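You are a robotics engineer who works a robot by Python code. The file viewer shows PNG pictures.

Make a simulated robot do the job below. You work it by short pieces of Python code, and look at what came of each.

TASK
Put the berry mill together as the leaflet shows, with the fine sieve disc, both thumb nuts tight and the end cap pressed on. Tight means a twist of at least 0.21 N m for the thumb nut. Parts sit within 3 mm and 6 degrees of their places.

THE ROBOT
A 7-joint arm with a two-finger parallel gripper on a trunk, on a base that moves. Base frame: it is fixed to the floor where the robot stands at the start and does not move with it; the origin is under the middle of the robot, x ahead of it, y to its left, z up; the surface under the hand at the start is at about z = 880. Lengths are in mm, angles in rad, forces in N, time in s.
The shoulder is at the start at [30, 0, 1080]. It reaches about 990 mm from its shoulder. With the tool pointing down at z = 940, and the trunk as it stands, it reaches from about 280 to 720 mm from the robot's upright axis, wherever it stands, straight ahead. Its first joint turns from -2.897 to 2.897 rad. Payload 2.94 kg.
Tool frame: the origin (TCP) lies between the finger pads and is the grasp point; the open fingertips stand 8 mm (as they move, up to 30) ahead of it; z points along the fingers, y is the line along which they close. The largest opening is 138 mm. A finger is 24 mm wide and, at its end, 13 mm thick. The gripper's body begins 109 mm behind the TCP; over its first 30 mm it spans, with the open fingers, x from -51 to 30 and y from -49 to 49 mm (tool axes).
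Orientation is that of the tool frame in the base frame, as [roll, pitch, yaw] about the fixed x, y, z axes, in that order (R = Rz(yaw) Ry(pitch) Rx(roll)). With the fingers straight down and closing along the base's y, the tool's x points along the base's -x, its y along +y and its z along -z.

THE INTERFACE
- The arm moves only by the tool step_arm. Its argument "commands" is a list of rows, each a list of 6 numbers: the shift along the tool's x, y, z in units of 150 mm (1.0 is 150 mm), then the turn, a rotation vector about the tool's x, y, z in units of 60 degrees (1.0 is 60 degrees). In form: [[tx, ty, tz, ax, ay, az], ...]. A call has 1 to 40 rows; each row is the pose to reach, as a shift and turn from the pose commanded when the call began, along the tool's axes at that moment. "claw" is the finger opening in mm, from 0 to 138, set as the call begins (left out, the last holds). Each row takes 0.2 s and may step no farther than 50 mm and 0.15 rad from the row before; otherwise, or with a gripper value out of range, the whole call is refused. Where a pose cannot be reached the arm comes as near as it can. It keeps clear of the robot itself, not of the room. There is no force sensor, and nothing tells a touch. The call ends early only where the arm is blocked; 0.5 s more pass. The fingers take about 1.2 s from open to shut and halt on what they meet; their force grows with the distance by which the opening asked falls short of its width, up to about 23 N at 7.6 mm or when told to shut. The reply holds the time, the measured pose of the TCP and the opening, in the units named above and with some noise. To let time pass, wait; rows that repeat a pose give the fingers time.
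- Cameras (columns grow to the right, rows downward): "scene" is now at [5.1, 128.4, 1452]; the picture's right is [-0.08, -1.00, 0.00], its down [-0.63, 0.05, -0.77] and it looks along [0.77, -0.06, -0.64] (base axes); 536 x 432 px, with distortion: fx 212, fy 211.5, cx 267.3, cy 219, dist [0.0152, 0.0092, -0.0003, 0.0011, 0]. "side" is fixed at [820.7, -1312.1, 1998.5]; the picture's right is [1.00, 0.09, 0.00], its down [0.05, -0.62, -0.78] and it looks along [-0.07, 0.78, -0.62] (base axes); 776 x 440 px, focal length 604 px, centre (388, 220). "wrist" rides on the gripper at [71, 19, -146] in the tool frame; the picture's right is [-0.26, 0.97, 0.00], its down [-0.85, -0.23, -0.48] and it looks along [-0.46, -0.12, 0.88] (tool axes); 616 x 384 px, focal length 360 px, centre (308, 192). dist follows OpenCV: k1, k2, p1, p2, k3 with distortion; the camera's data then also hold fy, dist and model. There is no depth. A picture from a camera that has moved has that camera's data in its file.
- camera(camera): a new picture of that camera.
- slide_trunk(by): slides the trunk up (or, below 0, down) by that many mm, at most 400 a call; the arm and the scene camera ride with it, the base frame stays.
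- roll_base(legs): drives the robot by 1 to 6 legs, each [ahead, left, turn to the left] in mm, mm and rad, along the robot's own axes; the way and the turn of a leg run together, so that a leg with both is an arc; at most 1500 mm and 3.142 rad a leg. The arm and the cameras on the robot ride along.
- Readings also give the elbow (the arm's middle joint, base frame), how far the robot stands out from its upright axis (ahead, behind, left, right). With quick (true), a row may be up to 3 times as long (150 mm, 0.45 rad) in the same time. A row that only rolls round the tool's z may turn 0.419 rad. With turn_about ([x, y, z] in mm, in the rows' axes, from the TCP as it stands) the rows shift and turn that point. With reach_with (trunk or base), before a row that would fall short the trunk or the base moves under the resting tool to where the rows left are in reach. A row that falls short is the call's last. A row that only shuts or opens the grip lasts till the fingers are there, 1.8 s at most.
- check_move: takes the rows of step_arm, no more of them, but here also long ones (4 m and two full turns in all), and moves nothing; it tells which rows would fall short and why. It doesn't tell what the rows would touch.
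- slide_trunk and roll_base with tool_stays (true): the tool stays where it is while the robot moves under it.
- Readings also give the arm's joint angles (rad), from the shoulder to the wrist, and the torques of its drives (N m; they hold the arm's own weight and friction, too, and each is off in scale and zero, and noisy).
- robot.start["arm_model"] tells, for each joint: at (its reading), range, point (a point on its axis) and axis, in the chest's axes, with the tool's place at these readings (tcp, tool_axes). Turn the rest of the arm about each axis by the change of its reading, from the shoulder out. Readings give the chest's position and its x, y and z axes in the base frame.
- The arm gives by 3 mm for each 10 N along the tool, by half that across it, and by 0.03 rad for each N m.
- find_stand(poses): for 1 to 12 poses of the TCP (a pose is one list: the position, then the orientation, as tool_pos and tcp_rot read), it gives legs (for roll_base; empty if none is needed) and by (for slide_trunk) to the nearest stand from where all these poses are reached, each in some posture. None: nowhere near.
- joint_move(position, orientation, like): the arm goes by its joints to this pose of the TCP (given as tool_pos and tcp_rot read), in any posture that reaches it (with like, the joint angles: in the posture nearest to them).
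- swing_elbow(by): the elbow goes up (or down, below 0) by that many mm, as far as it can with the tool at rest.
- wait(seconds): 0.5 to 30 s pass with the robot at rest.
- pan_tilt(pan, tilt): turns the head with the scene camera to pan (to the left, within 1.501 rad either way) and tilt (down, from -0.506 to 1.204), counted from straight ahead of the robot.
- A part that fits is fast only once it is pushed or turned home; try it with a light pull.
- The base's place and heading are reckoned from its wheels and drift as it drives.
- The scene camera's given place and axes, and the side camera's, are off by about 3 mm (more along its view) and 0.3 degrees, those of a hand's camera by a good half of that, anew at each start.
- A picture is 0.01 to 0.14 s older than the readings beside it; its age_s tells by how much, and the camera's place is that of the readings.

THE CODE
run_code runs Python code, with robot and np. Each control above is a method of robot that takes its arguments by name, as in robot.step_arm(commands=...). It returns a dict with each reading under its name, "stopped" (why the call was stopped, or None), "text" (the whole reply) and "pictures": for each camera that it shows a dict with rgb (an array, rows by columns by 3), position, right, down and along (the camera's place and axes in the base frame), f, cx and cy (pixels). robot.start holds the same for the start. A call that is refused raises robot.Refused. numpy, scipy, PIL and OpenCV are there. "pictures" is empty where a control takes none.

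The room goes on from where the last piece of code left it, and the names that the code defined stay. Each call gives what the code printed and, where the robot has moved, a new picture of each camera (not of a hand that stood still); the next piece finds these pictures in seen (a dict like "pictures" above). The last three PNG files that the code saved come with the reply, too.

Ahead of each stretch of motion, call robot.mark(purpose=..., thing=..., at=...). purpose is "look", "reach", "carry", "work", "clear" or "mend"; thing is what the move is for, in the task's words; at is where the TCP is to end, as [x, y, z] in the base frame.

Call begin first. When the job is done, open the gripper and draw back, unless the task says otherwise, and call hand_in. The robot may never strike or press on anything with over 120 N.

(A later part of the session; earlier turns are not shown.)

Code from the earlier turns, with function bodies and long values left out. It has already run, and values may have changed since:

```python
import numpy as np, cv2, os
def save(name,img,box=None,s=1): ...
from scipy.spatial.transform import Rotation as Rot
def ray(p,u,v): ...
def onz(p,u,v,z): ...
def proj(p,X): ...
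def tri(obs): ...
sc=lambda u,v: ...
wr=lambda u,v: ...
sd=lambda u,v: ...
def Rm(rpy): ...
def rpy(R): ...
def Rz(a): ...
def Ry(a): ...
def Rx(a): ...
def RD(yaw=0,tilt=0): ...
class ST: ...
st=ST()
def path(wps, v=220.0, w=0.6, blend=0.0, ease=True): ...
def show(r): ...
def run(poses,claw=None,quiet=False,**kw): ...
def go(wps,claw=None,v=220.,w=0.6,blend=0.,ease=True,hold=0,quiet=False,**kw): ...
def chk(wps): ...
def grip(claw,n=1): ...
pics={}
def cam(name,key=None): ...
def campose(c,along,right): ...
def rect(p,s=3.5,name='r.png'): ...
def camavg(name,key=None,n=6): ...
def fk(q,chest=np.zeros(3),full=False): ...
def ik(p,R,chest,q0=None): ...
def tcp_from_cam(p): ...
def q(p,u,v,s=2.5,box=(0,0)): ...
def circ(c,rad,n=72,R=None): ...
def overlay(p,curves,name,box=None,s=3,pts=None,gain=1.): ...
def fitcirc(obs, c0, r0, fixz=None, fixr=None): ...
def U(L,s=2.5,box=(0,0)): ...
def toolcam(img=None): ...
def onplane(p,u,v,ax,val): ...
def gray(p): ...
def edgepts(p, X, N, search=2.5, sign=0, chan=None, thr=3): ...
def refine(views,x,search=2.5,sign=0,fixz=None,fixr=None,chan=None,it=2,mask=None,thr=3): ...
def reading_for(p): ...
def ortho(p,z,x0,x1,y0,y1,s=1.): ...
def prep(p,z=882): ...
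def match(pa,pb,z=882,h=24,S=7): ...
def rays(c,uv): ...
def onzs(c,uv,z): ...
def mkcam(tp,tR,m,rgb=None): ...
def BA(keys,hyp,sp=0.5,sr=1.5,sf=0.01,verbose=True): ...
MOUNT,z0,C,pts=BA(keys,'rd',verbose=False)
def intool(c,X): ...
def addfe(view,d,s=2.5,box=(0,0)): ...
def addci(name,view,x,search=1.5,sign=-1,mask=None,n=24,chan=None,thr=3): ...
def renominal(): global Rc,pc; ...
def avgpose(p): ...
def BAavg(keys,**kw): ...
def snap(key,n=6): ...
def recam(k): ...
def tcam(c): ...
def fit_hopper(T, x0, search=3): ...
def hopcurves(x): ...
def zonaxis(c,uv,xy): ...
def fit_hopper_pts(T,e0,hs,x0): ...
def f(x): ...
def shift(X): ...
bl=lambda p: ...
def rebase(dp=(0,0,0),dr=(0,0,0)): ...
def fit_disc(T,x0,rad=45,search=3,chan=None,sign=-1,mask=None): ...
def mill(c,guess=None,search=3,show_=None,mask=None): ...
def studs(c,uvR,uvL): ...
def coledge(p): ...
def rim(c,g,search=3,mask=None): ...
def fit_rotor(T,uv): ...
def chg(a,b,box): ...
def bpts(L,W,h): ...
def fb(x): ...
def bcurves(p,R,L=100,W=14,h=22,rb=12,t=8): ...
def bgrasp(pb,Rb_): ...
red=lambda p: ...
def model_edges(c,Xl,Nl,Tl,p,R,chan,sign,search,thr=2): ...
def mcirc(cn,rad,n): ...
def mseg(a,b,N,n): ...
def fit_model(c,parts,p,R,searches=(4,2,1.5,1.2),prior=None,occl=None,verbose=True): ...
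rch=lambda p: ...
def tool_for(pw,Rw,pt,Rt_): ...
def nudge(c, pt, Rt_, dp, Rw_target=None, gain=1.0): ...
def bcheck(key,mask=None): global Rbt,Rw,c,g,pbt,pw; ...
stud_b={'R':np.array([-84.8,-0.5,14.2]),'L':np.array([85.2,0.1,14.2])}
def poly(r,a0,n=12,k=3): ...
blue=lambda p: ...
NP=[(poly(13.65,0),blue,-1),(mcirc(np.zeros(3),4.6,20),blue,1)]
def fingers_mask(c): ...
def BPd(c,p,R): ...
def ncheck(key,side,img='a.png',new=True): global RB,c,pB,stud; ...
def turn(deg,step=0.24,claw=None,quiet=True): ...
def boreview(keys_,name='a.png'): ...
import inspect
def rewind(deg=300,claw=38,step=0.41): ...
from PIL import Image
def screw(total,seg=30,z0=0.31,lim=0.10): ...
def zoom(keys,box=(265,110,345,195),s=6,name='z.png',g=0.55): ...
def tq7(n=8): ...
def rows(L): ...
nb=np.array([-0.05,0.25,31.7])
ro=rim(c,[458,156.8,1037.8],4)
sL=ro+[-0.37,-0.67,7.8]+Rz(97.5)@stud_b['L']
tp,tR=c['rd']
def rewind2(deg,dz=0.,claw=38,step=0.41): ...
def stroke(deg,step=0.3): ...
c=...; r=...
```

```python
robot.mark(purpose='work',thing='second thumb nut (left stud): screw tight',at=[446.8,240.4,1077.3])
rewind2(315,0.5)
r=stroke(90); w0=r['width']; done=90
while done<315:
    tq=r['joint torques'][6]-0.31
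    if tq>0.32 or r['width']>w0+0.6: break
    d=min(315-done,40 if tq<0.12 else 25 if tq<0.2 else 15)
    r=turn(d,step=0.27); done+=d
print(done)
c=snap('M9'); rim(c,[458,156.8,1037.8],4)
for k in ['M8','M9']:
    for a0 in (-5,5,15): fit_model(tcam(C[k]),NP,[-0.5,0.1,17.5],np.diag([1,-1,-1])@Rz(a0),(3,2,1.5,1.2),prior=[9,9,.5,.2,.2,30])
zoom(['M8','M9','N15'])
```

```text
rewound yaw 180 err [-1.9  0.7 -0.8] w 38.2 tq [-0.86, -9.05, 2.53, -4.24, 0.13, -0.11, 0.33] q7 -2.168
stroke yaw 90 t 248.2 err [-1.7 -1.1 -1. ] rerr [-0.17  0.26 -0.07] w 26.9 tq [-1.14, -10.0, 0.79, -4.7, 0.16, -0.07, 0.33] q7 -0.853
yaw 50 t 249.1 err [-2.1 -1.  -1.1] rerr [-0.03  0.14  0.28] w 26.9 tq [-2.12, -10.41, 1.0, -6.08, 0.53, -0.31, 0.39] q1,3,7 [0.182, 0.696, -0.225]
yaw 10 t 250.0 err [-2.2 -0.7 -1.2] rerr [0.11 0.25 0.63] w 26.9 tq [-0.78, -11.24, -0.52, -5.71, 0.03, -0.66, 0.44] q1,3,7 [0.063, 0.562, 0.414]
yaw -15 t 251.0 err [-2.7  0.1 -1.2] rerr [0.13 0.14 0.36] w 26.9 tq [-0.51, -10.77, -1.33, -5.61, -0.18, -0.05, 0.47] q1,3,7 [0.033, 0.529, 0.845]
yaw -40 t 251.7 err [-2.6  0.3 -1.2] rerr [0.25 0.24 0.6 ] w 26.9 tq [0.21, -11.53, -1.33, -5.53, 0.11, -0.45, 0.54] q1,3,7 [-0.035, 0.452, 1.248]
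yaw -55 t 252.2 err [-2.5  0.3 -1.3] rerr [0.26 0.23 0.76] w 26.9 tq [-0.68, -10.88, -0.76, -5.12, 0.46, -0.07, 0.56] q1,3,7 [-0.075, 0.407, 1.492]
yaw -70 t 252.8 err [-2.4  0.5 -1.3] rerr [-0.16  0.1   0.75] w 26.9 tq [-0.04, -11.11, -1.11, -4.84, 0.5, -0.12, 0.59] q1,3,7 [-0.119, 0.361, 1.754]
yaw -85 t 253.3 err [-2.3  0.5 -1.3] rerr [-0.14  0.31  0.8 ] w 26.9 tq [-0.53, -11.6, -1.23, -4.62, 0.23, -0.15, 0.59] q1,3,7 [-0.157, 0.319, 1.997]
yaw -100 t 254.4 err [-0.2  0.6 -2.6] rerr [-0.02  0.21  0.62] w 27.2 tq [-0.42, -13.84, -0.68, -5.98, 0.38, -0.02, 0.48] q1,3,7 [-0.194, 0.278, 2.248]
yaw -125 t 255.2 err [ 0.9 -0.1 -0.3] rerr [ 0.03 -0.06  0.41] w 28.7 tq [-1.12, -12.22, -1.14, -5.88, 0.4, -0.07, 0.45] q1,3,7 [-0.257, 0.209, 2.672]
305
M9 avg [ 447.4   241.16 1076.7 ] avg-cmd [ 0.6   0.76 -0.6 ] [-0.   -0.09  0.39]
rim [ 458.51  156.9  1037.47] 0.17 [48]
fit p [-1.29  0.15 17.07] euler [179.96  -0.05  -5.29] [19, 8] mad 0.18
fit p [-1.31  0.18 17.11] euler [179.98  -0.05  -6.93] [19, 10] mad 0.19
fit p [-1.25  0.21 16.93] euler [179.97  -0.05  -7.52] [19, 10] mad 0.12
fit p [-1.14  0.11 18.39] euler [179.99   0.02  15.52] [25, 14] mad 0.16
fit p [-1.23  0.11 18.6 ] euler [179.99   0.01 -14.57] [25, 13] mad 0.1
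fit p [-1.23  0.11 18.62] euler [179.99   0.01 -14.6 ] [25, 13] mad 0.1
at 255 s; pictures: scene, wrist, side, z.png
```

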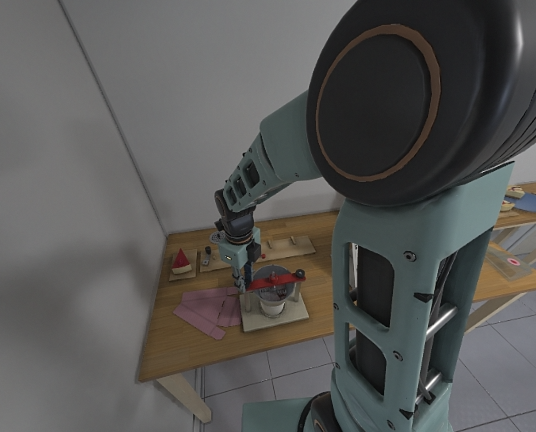

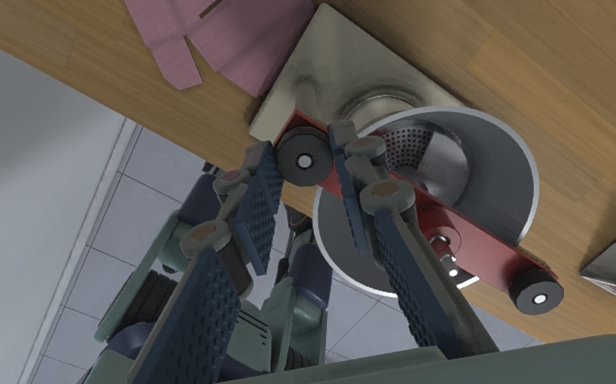

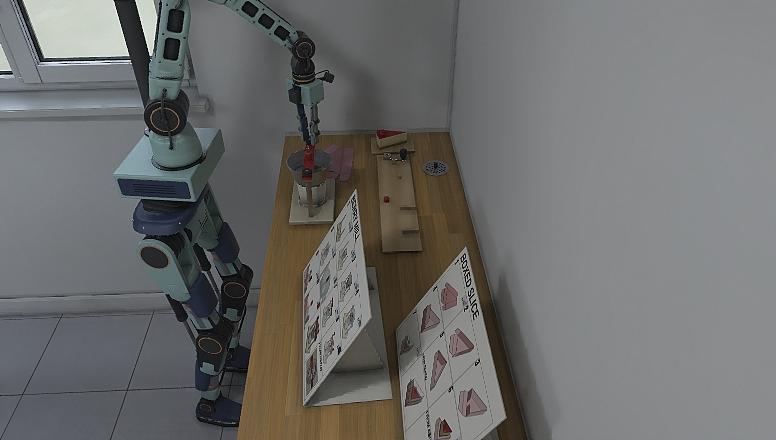

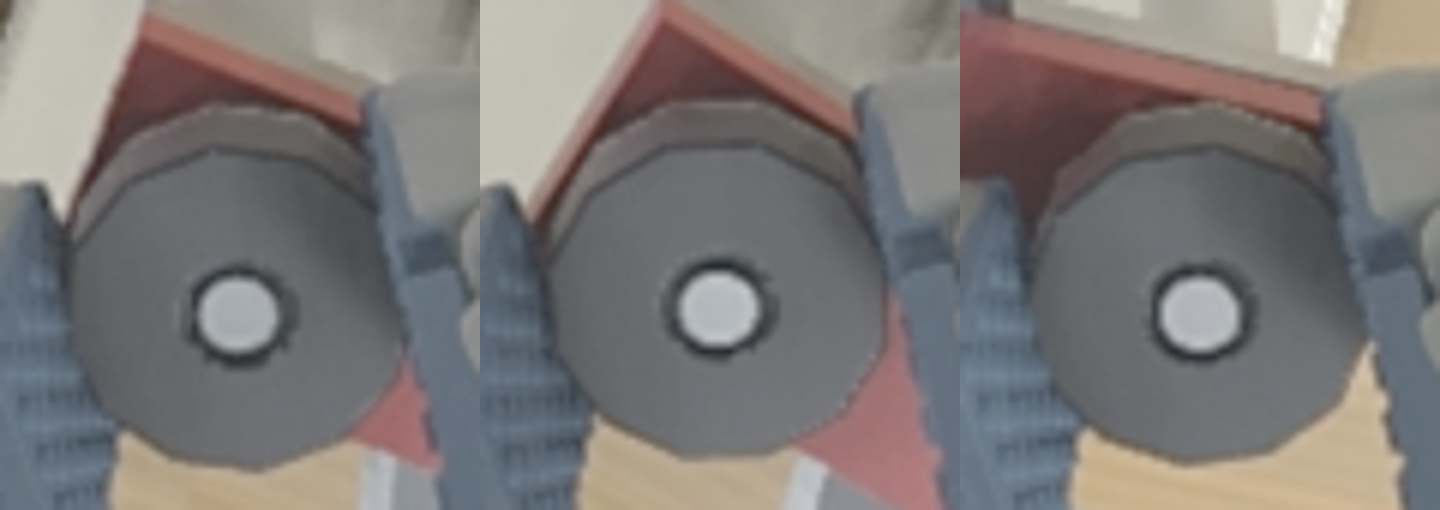

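```python
robot.mark(purpose='work',thing='second thumb nut (left stud): last nip',at=[446.5,240.5,1076.6])
p1=np.array([446.5,240.5,1076.6]); a=37.6
ps=[(st.p.copy(),st.R.copy())]+[(st.p+(p1-st.p)*(i+1)/5,st.R@Rz(-a*(i+1)/5)) for i in range(5)]
r=run(ps,38); st.yaw+=a
r=stroke(10,step=0.1)
w0=r['width']
for i in range(2):
    if r['joint torques'][6]-0.31>0.35 or r['width']>w0+0.5: break
    r=turn(10,step=0.1)
c=snap('M10')
for a0 in (-5,5,15): fit_model(tcam(c),NP,[-0.5,0.1,17.5],np.diag([1,-1,-1])@Rz(a0),(3,2,1.5,1.2),prior=[9,9,.5,.2,.2,30])
zoom(['M8','M9','M10'])
```

```text
t 257.6 pos [ 445.8  241.8 1077.1] err [-0.7  1.3  0.5] rerr(deg) [ 0.06 -0.03 -0.12] w 38.3 stopped None
   q [-0.187, 0.208, 0.288, 2.154, -0.084, 0.787, 2.049] tq [-1.12, -10.83, -0.64, -5.07, -0.02, -0.1, 0.33] chest [73.4, 80.2, 1224.6]
stroke yaw -97.4 t 259.1 err [-0.6  1.3  0.4] rerr [ 0.1  -0.11  0.14] w 27.1 tq [-1.09, -11.07, -1.02, -4.93, 0.18, -0.05, 0.31] q7 2.211
yaw -107.4 t 259.9 err [-0.4  1.8  0.4] rerr [-0.08 -0.07  1.08] w 27.5 tq [-0.82, -10.89, -1.25, -4.76, 0.46, -0.01, 0.63] q1,3,7 [-0.236, 0.237, 2.365]
yaw -117.4 t 260.6 err [-0.5  1.   0.4] rerr [ 0.04 -0.06  0.65] w 29.0 tq [-0.83, -10.84, -1.38, -5.0, 0.29, 0.03, 0.55] q1,3,7 [-0.258, 0.209, 2.534]
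M10 avg [ 446.32  242.12 1076.88] avg-cmd [-0.18  1.62  0.28] [-0.06 -0.08  0.68]
fit p [-1.57  0.14 18.25] euler [179.94   0.02  -7.64] [25, 17] mad 0.17
fit p [-1.56  0.14 18.2 ] euler [179.94   0.03  -7.3 ] [25, 17] mad 0.2
fit p [-1.56  0.14 18.19] euler [179.95   0.03  -7.51] [25, 17] mad 0.19
at 261 s; pictures: scene, wrist, side, z.png
```

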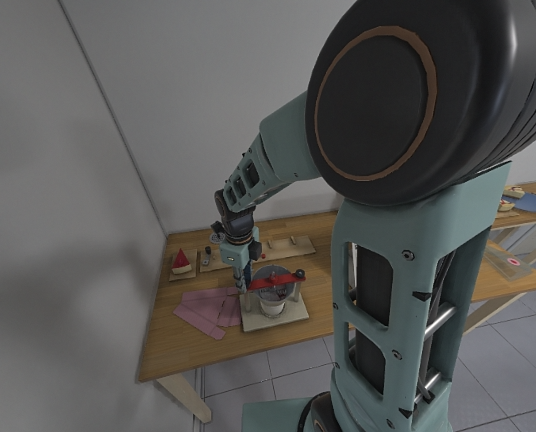

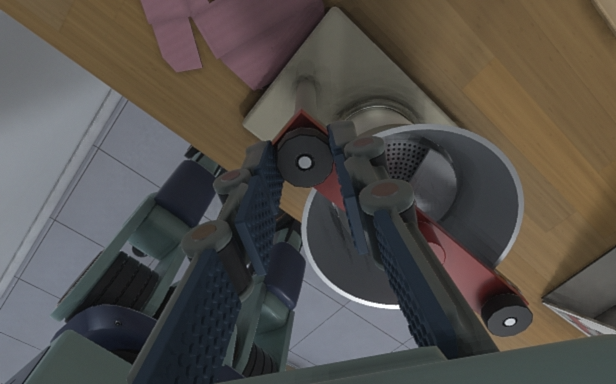

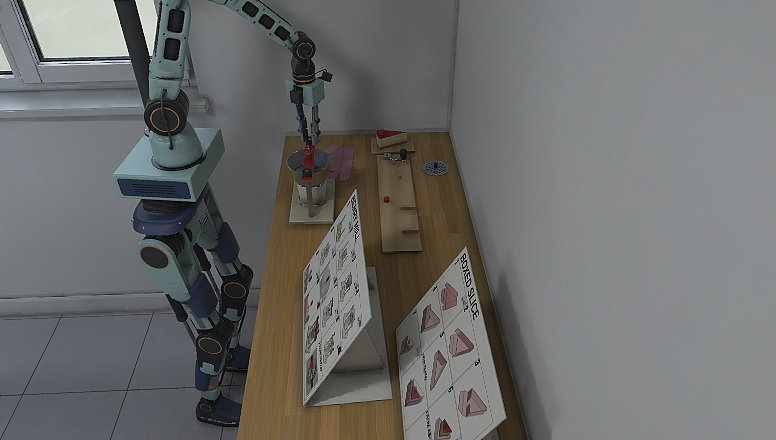

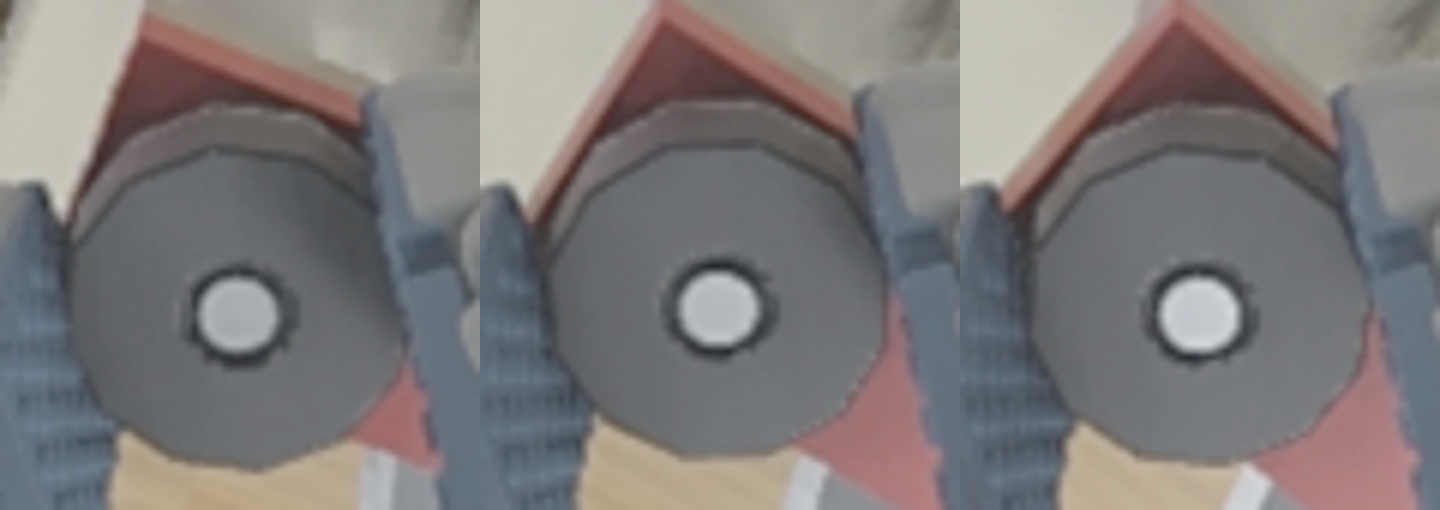

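```python
X=np.array([700,411,900.])
L=[]
for k,c_ in C.items():
    try:
        uv=proj(c_,X)[0]
    except Exception as e: continue
    d=(X-c_['position']); 
    if d@c_['along']>0 and 10<uv[0]<606 and 10<uv[1]<374: L.append((np.linalg.norm(d),k,uv.round(0),c_['position'].round(0)))
for l in sorted(L,key=lambda a:a[0]): print(l)
def crops(keys,X,half=45,s=6,name='z.png',g=0.7,cols=3):
    ims=[]
    for k in keys:
        c_=C[k]; u,v=proj(c_,X)[0]; u=int(round(u)); v=int(round(v))
        im=np.pad(c_['rgb'],((200,200),(200,200),(0,0)))[v+200-half:v+200+half,u+200-half:u+200+half]
        a=np.clip((im/255.)**g*255*1.1,0,255).astype(np.uint8)
        a=np.array(Image.fromarray(a).resize((2*half*s,2*half*s),Image.BICUBIC)); cv2.putText(a,'%s %d,%d'%(k,u-half,v-half),(5,20),0,0.7,(255,255,0),2); ims.append(a)
    while len(ims)%cols: ims.append(np.zeros_like(ims[0]))
    Image.fromarray(np.vstack([np.hstack(ims[i:i+cols]) for i in range(0,len(ims),cols)])).save(name)
crops([l[1] for l in sorted(L,key=lambda a:a[0])][:6],X,half=60,s=4)
```

```text
(np.float64(242.7226312174072), 'H1', array([592.,  94.]), array([ 581.,  263., 1051.]))
(np.float64(266.4497665898698), 'H2', array([556.,  82.]), array([ 571.,  261., 1079.]))
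(np.float64(270.188009358004), 'H0', array([554.,  96.]), array([ 563.,  260., 1077.]))
(np.float64(455.83983113202225), 'F0', array([600., 271.]), array([ 672.,   45., 1170.]))
(np.float64(476.5579475313302), 'E10', array([585., 311.]), array([ 388.,  167., 1165.]))
(np.float64(476.8389131334224), 'E9', array([583., 309.]), array([ 389.,  168., 1167.]))
(np.float64(476.84536812087566), 'E8', array([583., 309.]), array([ 389.,  168., 1167.]))
(np.float64(482.9985795574552), 'E7', array([578., 303.]), array([ 388.,  167., 1176.]))
(np.float64(490.4701935925035), 'H7', array([594., 335.]), array([ 433.,  174., 1236.]))
(np.float64(501.40839130948405), 'H6', array([585., 327.]), array([ 432.,  173., 1251.]))
(np.float64(508.7626274709868), 'H4', array([577., 321.]), array([ 431.,  175., 1262.]))
(np.float64(509.60484808509756), 'H5', array([577., 318.]), array([ 433.,  174., 1263.]))
(np.float64(521.8318414387402), 'E11', array([543., 263.]), array([ 388.,  166., 1240.]))
(np.float64(532.7899326827032), 'H3', array([555., 304.]), array([ 432.,  171., 1293.]))
(np.float64(533.6840604499467), 'E6', array([534., 254.]), array([ 388.,  168., 1258.]))
(np.float64(543.3907678249903), 'H8', array([530., 263.]), array([ 427.,  155., 1294.]))
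(np.float64(571.0956438738422), 'A0', array([517., 220.]), array([ 397.,  160., 1314.]))
at 261 s; pictures: z.png
```

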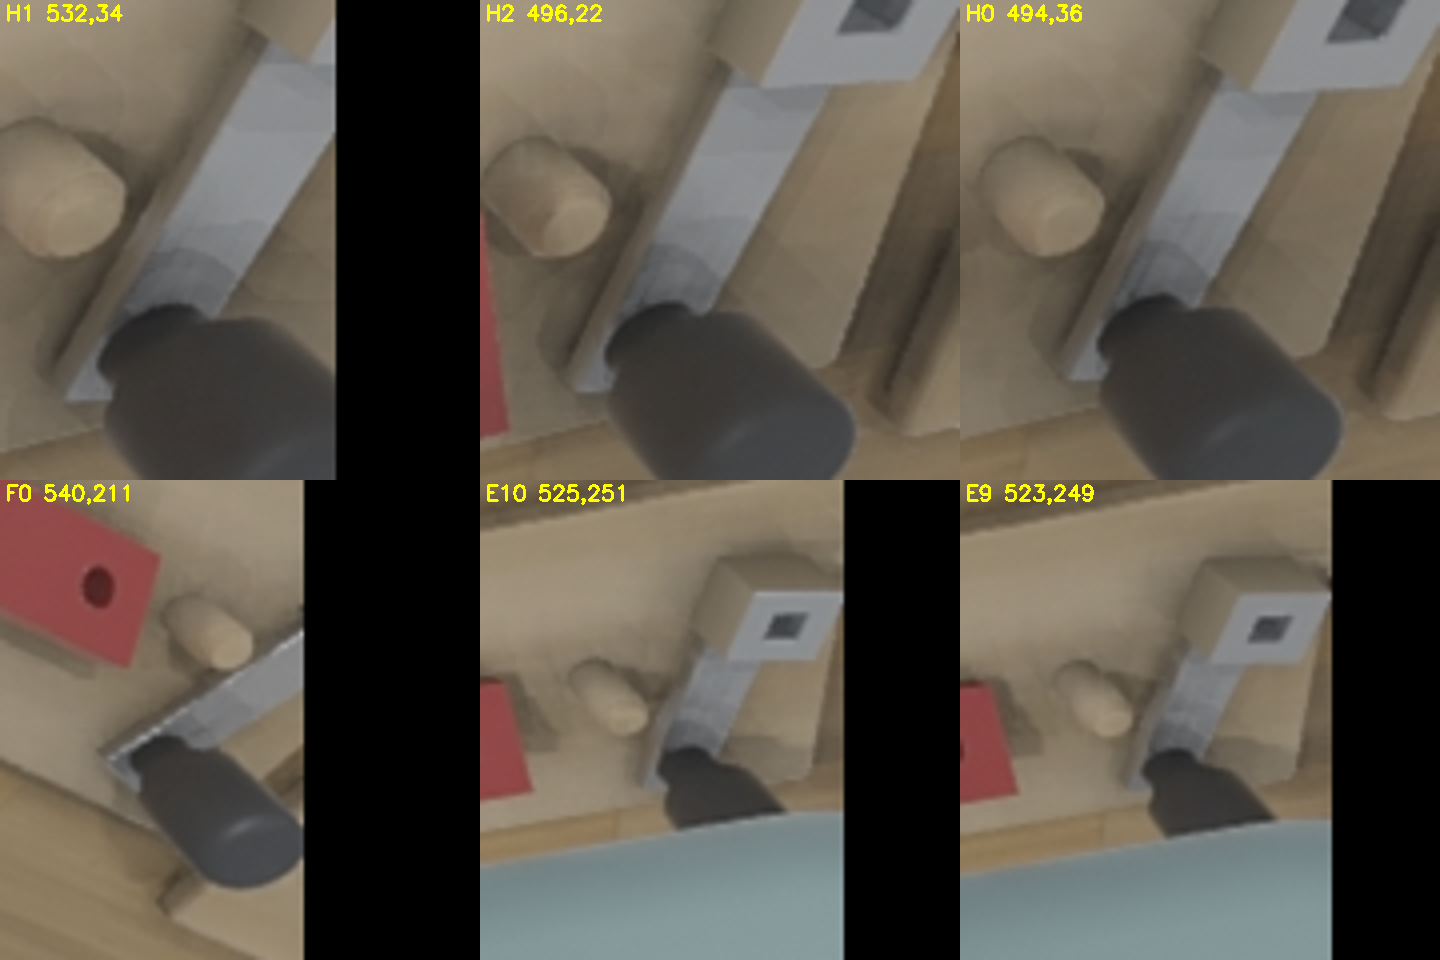

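```python
def big(k,box,s,name,g=0.7,grid=10):
    im=C[k]['rgb'][box[1]:box[3],box[0]:box[2]]
    a=np.clip((im/255.)**g*255*1.1,0,255).astype(np.uint8)
    a=np.array(Image.fromarray(a).resize(((box[2]-box[0])*s,(box[3]-box[1])*s),Image.BICUBIC)); Image.fromarray(a).save(name)
big('H0',(490,0,616,170),7,'a.png')
big('E8',(535,255,616,345),11,'b.png')
big('H7',(545,280,616,370),11,'c.png')
```

```text
at 261 s; pictures: a.png, b.png, c.png
```

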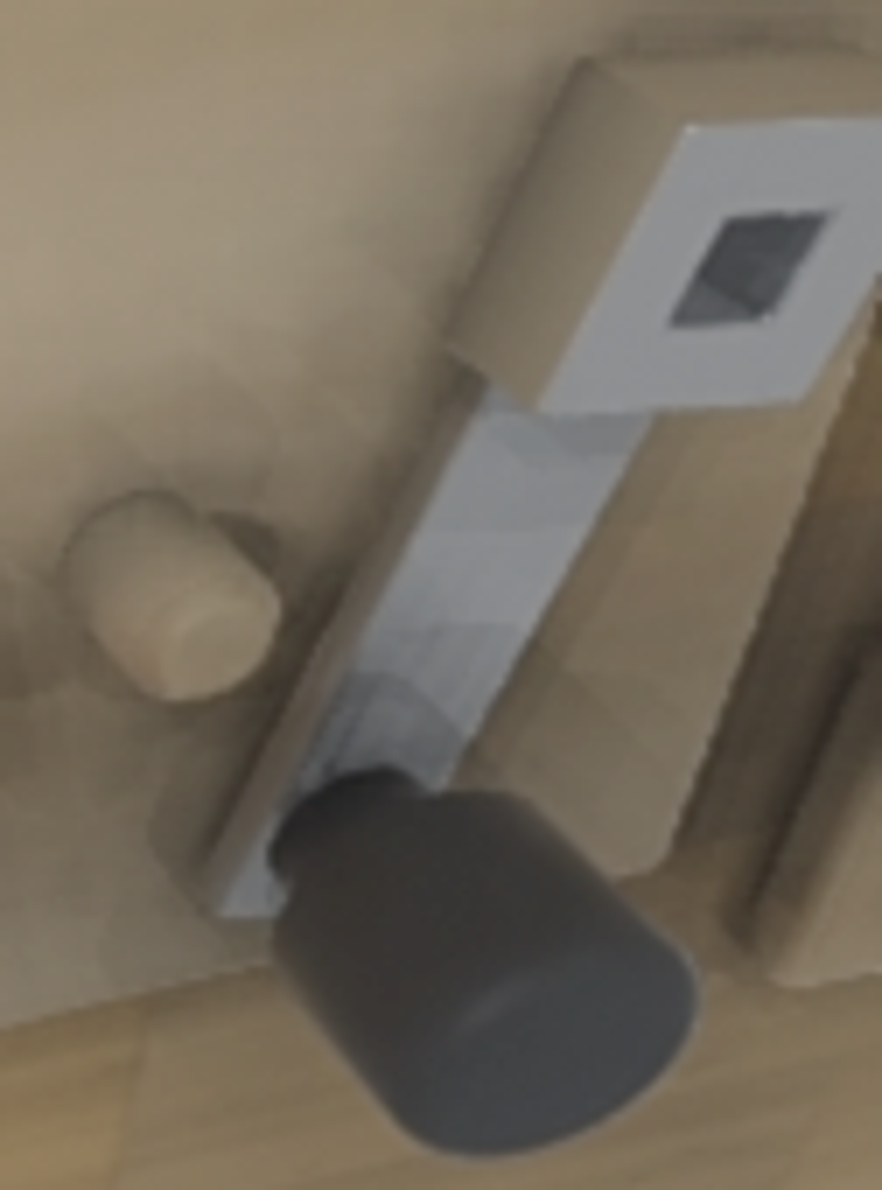

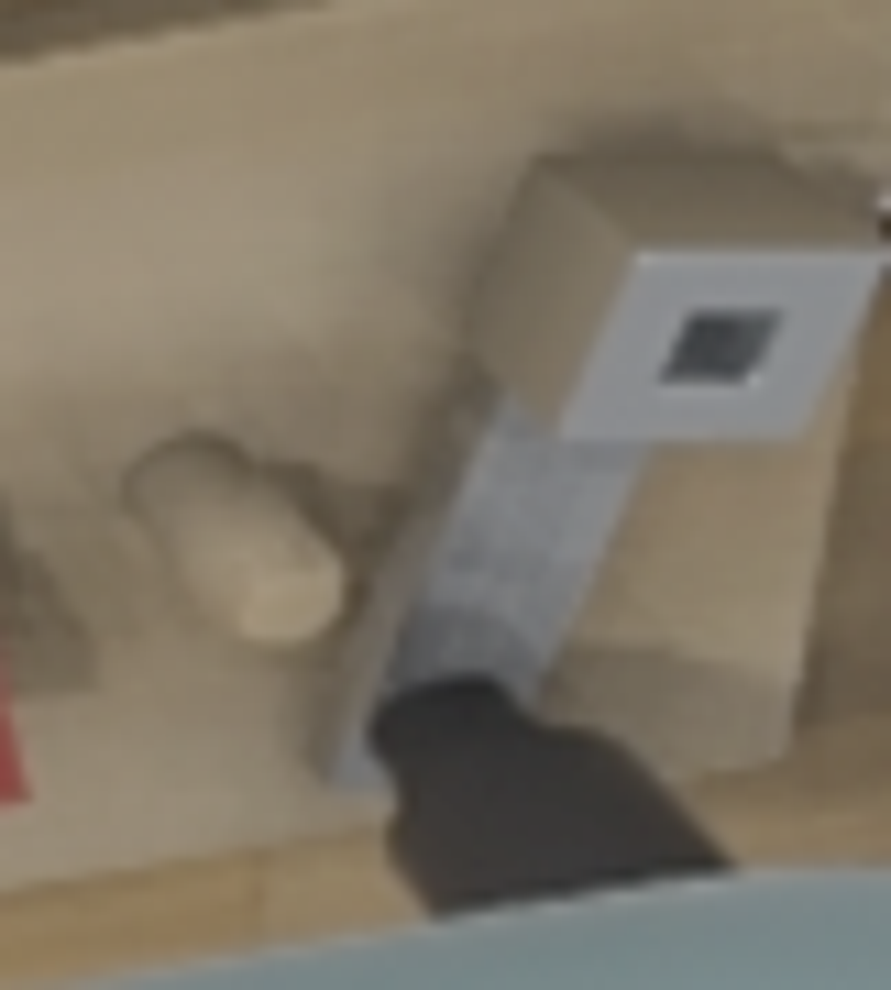

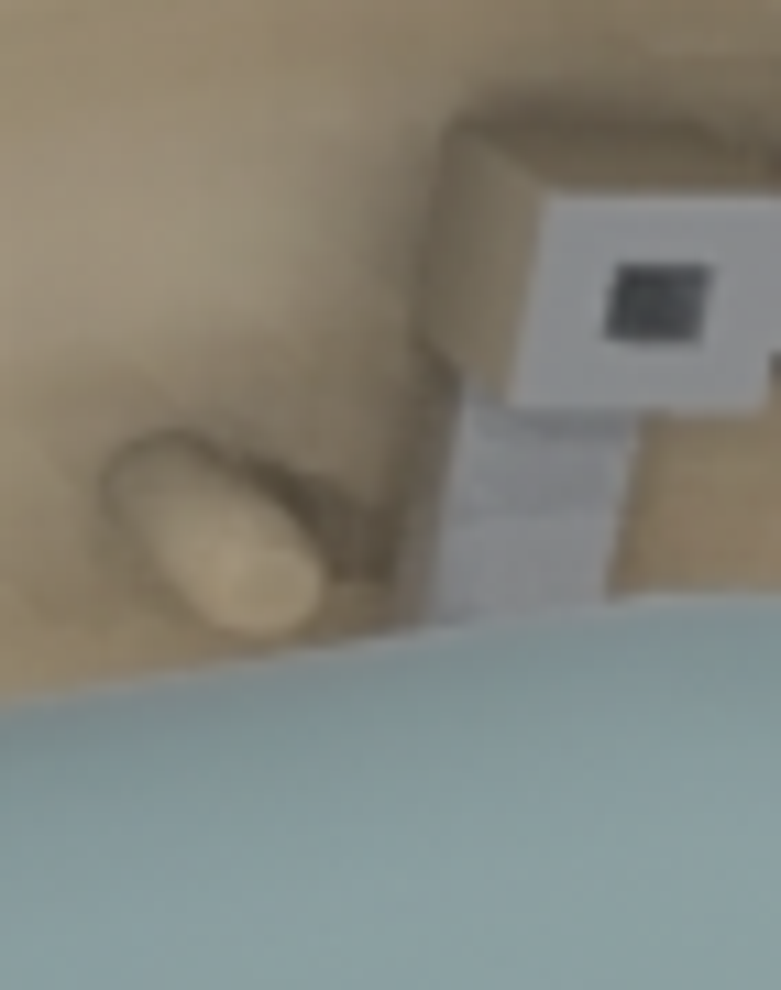

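```python
a=lambda u,v:q(C['H0'],u,v,7,(490,0)); b=lambda u,v:q(C['E8'],u,v,11,(535,255)); cc=lambda u,v:q(C['H7'],u,v,11,(545,280))
pts={'TL':[a(686,126),b(636,247),cc(543,190)],'BL':[a(535,414),b(558,441),cc(508,410)],'BR':[a(801,401),b(800,440),cc(765,412)],
'hTL':[a(728,215),b(688,311),cc(615,263)],'hTR':[a(835,209),b(782,310),cc(712,263)],'hBL':[a(667,328),b(660,383),cc(604,341)],'hBR':[a(772,321),b(752,383),cc(703,343)],
'botTL':[a(583,58),b(535,156),cc(452,125)],'armend':[a(217,917),b(330,790)],'peg':[a(222,650),b(292,600),cc(268,590)]}
K={}
for k,o in pts.items():
    K[k],e=tri(o); print(k,K[k].round(1),e,[onz(*x,K[k][2]).round(1)[:2] for x in o])
for z in (900,903,906):
    print(z,[onz(*a(*uv),z).round(1)[:2] for uv in [(686,126),(535,414),(801,401)]],[onz(*b(*uv),z).round(1)[:2] for uv in [(636,247),(558,441),(800,440)]])
print('bottom',onz(*a(583,58),889),onz(*a(443,345),889),onz(*b(535,156),889),onz(*a(200,905),889))
print('arm top',[onz(*a(*uv),894).round(1) for uv in [(492,385),(217,917),(650,415),(448,785)]])
```

```text
TL [650.1 403.3 907.5] [0.9, 0.7, 1.1] [array([650. , 404.4]), array([649.2, 402.9]), array([651. , 402.6])]
BL [670.7 400.5 908.9] [0.8, 0.6, 1.3] [array([670.2, 401.2]), array([669.8, 400.3]), array([671.9, 400. ])]
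BR [672.9 421.5 909. ] [0.7, 0.5, 0.9] [array([672.5, 422.1]), array([672.1, 421. ]), array([673.8, 421.4])]
hTL [656.8 408.4 908.9] [0.9, 0.7, 1.1] [array([656.5, 409.4]), array([655.8, 407.8]), array([657.9, 408. ])]
hTR [657.4 416.2 909.1] [0.8, 0.7, 1.0] [array([657.2, 417.2]), array([656.4, 415.5]), array([658.4, 415.9])]
hBL [665.2 408.3 908.4] [0.7, 0.5, 0.8] [array([665. , 409.1]), array([664.4, 407.9]), array([665.9, 407.9])]
hBR [665.7 416.  908.8] [0.7, 0.6, 0.8] [array([665.5, 416.8]), array([665. , 415.4]), array([666.6, 415.9])]
botTL [649.9 402.7 896.1] [1.0, 0.8, 1.3] [array([649.5, 403.8]), array([648.9, 401.9]), array([651.2, 402.4])]
armend [725.7 399.5 898.1] [0.4, 0.4] [array([725.8, 400. ]), array([725.6, 399. ])]
peg [688.2 382.1 908.3] [1.3, 0.6, 1.5] [array([687.8, 383.4]), array([687.3, 381.7]), array([689.3, 381. ])]
900 [array([653.9, 410.8]), array([675.9, 408.6]), array([678.5, 430.8])] [array([656.8, 409.7]), array([679.5, 408.3]), array([682. , 429.9])]
903 [array([652.4, 408.2]), array([674. , 406.1]), array([676.5, 428. ])] [array([653.7, 407. ]), array([676.2, 405.6]), array([678.8, 427. ])]
906 [array([650.8, 405.7]), array([672. , 403.6]), array([674.5, 425.1])] [array([650.7, 404.3]), array([673. , 402.9]), array([675.5, 424. ])]
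bottom [652.89 409.35 889.  ] [675.12 407.16 889.  ] [655.65 408.06 889.  ] [732.17 404.76 889.  ]
arm top [array([676.4, 408.8, 894. ]), array([729.5, 403.1, 894. ]), array([681.5, 423.8, 894. ]), array([717.5, 420.8, 894. ])]
at 261 s; pictures: none, as the robot has not moved
```

```python
print(list(pics.keys()))
import glob,os
print([f for f in glob.glob('*.png')])
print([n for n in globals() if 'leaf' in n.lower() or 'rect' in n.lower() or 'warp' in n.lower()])
for k,p in pics.items():
    print(k,p['rgb'].shape,np.round(p['position']),np.round(p['along'],2)) if not k[0] in 'MN' else None
```

```text
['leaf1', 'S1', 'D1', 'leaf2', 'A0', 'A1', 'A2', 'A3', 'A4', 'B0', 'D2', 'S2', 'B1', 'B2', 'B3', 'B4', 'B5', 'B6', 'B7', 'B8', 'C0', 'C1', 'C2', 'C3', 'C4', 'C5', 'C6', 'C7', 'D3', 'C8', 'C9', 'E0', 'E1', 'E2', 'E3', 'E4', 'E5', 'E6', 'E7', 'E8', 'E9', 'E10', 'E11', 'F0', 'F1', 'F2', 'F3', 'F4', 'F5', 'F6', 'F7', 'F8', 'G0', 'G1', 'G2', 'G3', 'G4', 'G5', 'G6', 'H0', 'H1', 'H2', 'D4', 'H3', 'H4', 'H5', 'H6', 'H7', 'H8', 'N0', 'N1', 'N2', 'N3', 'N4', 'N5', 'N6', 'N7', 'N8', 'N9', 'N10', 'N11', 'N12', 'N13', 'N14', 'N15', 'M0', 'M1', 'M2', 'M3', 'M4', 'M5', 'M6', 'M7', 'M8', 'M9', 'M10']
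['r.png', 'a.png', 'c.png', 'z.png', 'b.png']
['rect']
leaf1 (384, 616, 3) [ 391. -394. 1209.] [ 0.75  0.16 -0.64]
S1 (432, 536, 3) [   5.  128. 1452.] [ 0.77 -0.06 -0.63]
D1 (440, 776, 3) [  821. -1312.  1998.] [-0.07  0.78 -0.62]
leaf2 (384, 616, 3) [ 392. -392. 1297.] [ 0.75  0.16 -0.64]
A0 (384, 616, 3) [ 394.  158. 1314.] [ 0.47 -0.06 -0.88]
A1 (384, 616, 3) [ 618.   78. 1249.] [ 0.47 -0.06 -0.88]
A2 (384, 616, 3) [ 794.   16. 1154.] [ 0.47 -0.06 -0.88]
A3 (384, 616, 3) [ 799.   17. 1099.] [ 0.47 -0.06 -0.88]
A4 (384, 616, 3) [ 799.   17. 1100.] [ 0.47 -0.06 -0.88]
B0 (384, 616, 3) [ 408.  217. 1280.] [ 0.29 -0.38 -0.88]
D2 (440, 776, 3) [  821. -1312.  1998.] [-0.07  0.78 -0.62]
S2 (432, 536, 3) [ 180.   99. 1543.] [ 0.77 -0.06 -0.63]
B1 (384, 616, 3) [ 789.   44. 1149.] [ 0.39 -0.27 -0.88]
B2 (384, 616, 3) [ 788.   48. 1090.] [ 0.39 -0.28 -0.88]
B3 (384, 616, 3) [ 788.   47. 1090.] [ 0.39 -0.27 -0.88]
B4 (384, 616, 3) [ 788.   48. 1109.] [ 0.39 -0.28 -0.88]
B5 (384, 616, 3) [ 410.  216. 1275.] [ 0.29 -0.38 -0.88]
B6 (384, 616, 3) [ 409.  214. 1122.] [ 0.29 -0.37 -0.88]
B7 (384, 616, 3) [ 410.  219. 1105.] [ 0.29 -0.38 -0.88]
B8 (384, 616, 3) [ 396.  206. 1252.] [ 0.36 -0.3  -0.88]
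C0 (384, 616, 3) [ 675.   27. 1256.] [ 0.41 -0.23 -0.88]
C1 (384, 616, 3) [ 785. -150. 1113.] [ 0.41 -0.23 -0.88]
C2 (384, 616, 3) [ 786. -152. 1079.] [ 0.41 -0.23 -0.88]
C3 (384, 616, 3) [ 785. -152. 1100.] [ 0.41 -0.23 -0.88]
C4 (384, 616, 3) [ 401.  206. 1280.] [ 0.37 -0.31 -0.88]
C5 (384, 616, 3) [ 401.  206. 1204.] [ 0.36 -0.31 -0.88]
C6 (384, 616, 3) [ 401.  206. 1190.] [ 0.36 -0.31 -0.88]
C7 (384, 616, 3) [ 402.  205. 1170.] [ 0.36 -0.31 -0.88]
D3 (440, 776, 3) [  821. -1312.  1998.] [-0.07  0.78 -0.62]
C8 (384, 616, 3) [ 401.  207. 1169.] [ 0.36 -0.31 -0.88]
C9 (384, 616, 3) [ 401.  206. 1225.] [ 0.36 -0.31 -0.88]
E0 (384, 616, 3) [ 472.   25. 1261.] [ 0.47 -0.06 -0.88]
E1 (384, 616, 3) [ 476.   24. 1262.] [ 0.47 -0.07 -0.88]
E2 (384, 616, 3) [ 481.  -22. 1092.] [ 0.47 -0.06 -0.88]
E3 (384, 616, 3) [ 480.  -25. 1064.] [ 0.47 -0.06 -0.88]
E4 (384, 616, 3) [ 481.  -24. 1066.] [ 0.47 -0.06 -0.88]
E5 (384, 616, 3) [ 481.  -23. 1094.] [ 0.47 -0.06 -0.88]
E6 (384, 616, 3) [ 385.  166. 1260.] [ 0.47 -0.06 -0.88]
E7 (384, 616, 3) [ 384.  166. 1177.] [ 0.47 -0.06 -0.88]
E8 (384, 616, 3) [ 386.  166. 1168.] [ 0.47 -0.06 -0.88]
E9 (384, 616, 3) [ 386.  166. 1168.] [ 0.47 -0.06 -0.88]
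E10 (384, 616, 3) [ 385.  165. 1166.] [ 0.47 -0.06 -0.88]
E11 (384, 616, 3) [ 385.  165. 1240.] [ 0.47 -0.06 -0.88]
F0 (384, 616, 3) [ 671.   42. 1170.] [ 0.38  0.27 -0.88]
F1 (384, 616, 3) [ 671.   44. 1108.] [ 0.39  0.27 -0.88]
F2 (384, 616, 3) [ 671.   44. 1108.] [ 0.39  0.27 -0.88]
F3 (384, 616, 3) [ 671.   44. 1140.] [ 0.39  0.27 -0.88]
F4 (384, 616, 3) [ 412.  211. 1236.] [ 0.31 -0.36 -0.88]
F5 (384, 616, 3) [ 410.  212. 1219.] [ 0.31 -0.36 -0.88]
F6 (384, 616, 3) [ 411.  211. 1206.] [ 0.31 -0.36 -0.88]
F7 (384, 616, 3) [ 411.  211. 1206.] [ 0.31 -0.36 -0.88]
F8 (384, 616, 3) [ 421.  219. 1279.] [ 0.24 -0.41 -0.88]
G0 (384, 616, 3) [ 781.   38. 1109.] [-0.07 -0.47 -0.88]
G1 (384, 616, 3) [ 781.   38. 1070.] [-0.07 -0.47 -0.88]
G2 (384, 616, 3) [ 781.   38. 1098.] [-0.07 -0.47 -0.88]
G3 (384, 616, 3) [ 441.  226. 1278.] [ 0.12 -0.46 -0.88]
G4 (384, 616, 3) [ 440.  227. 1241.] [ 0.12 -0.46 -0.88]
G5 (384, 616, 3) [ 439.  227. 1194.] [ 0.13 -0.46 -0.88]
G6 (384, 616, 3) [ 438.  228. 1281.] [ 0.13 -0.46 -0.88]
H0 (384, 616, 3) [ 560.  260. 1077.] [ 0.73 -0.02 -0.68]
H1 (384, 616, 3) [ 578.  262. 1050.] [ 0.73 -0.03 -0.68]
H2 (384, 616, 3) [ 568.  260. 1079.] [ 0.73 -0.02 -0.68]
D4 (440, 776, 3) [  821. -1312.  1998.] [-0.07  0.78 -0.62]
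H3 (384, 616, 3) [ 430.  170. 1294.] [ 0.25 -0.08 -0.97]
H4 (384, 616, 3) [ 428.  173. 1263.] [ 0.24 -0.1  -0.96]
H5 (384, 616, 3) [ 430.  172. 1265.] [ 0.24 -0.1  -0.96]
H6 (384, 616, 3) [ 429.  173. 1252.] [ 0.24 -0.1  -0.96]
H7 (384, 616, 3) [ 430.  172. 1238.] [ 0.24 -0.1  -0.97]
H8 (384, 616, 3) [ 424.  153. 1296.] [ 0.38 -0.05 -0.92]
at 261 s; pictures: none, as the robot has not moved
```

```python
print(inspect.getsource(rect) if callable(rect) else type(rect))
Image.fromarray(pics['leaf1']['rgb']).resize((1540,960),Image.BICUBIC).save('a.png')
Image.fromarray(pics['leaf2']['rgb']).resize((1540,960),Image.BICUBIC).save('b.png')
```

```text
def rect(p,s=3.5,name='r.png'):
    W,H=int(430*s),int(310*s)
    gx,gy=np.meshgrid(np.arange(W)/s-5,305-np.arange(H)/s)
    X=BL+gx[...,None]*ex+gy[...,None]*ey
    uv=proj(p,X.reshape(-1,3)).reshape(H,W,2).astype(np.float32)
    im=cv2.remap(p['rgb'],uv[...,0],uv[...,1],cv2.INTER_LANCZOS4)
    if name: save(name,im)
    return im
at 261 s; pictures: a.png, b.png
```

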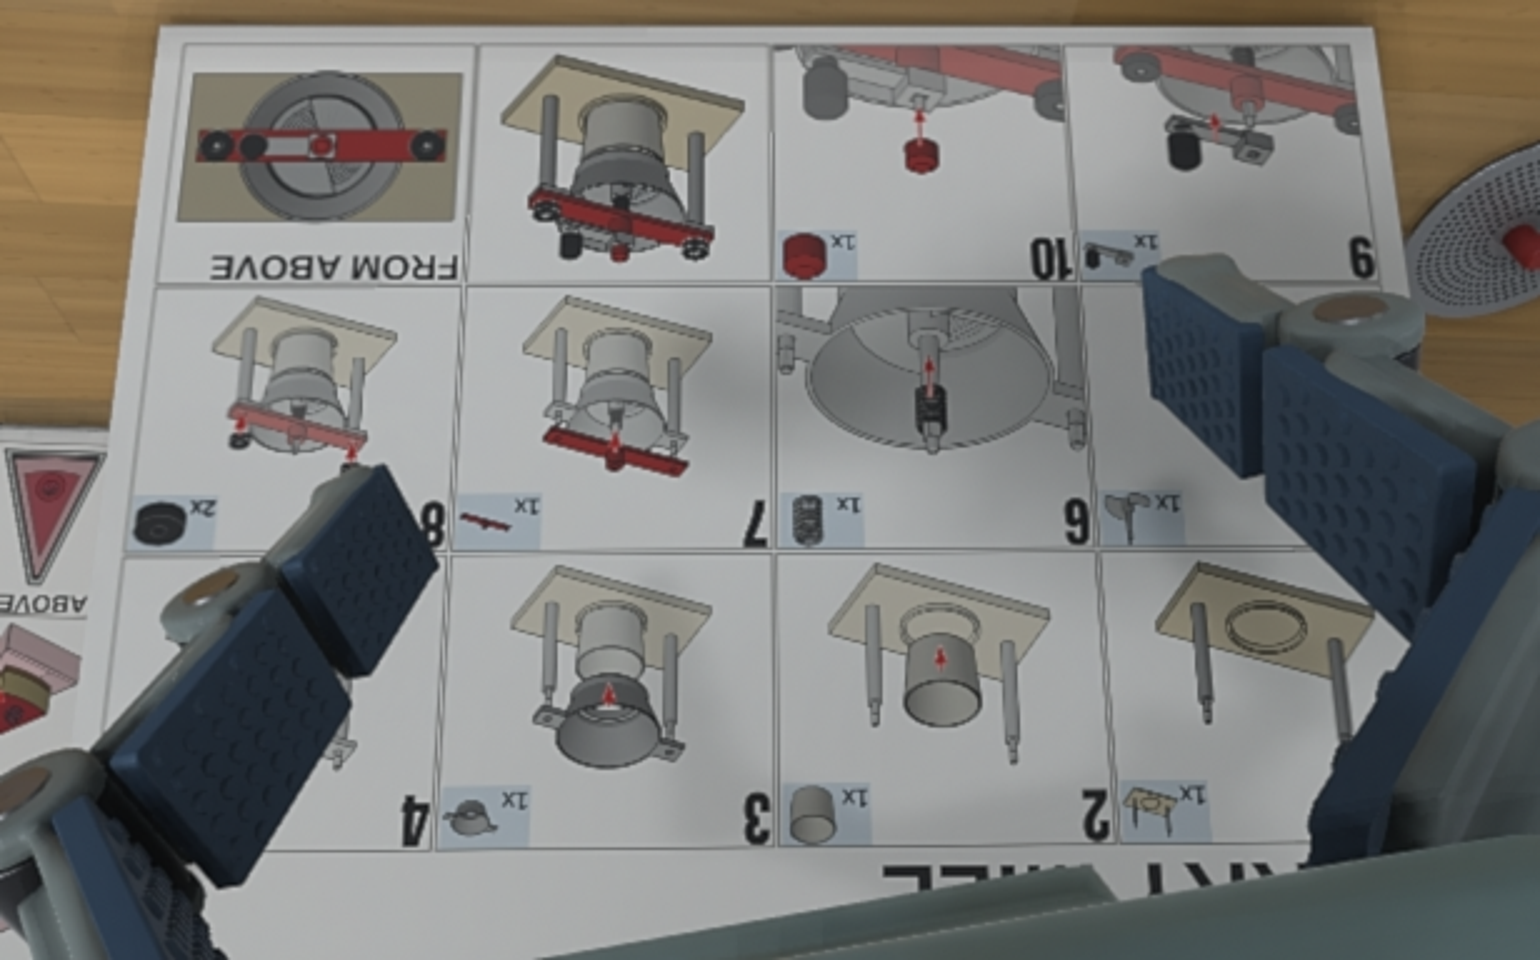

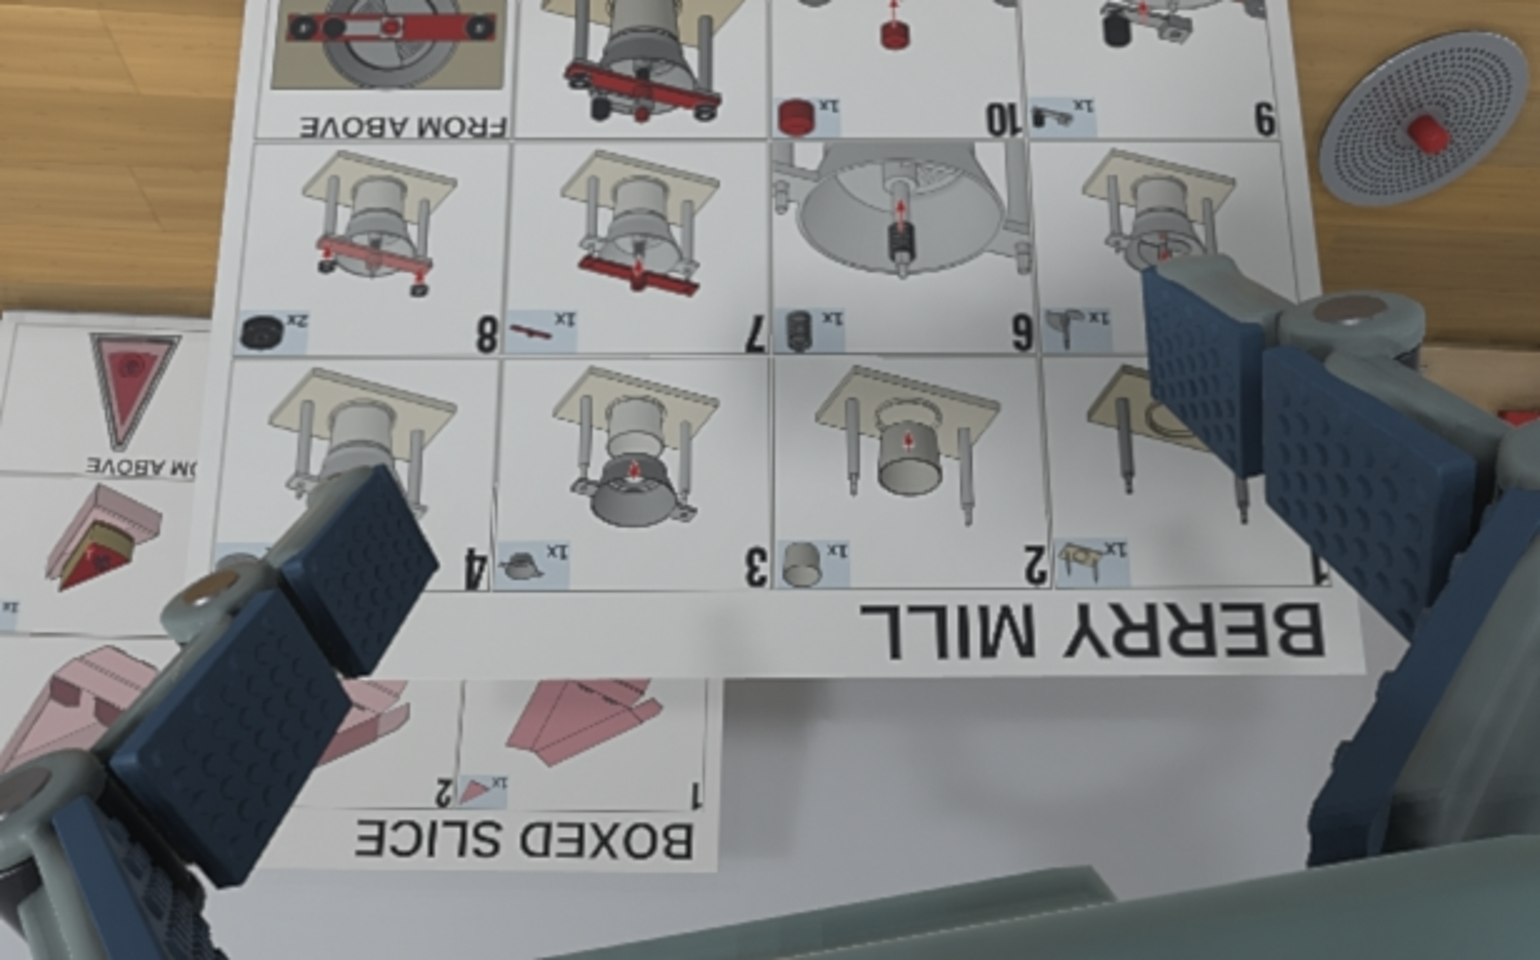

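```python
im=pics['leaf1']['rgb']
def cr(box,s): 
    a=im[box[1]:box[3],box[0]:box[2]][::-1,::-1]; a=np.clip(a*1.35,0,255).astype(np.uint8)
    return np.array(Image.fromarray(a).resize((a.shape[1]*s,a.shape[0]*s),Image.LANCZOS))
Image.fromarray(cr((60,15,310,115),6)).save('a.png')
Image.fromarray(cr((305,15,550,190),6)).save('b.png')
# top-down rectification of rotor plane from own views (x up, y left)
def top(k,z,cen=(458,156.8),half=105,s=3):
    c_=C[k]; g=(np.arange(2*half*s)/s-half); gu,gv=np.meshgrid(g,g)
    ax=Rz(7.6); X=np.array([cen[0],cen[1],z])+(-gv)[...,None]*ax[:,0]+(-gu)[...,None]*ax[:,1]
    uv=proj(c_,X.reshape(-1,3)).reshape(len(g),len(g),2).astype(np.float32)
    a=cv2.remap(c_['rgb'],uv[...,0],uv[...,1],cv2.INTER_CUBIC); return np.clip((a/255.)**0.7*280,0,255).astype(np.uint8)
Image.fromarray(np.hstack([top('F8',985,half=70,s=4),top('G6',985,half=70,s=4),top('N11',985,half=70,s=4)])).save('c.png')
```

```text
at 261 s; pictures: a.png, b.png, c.png
```

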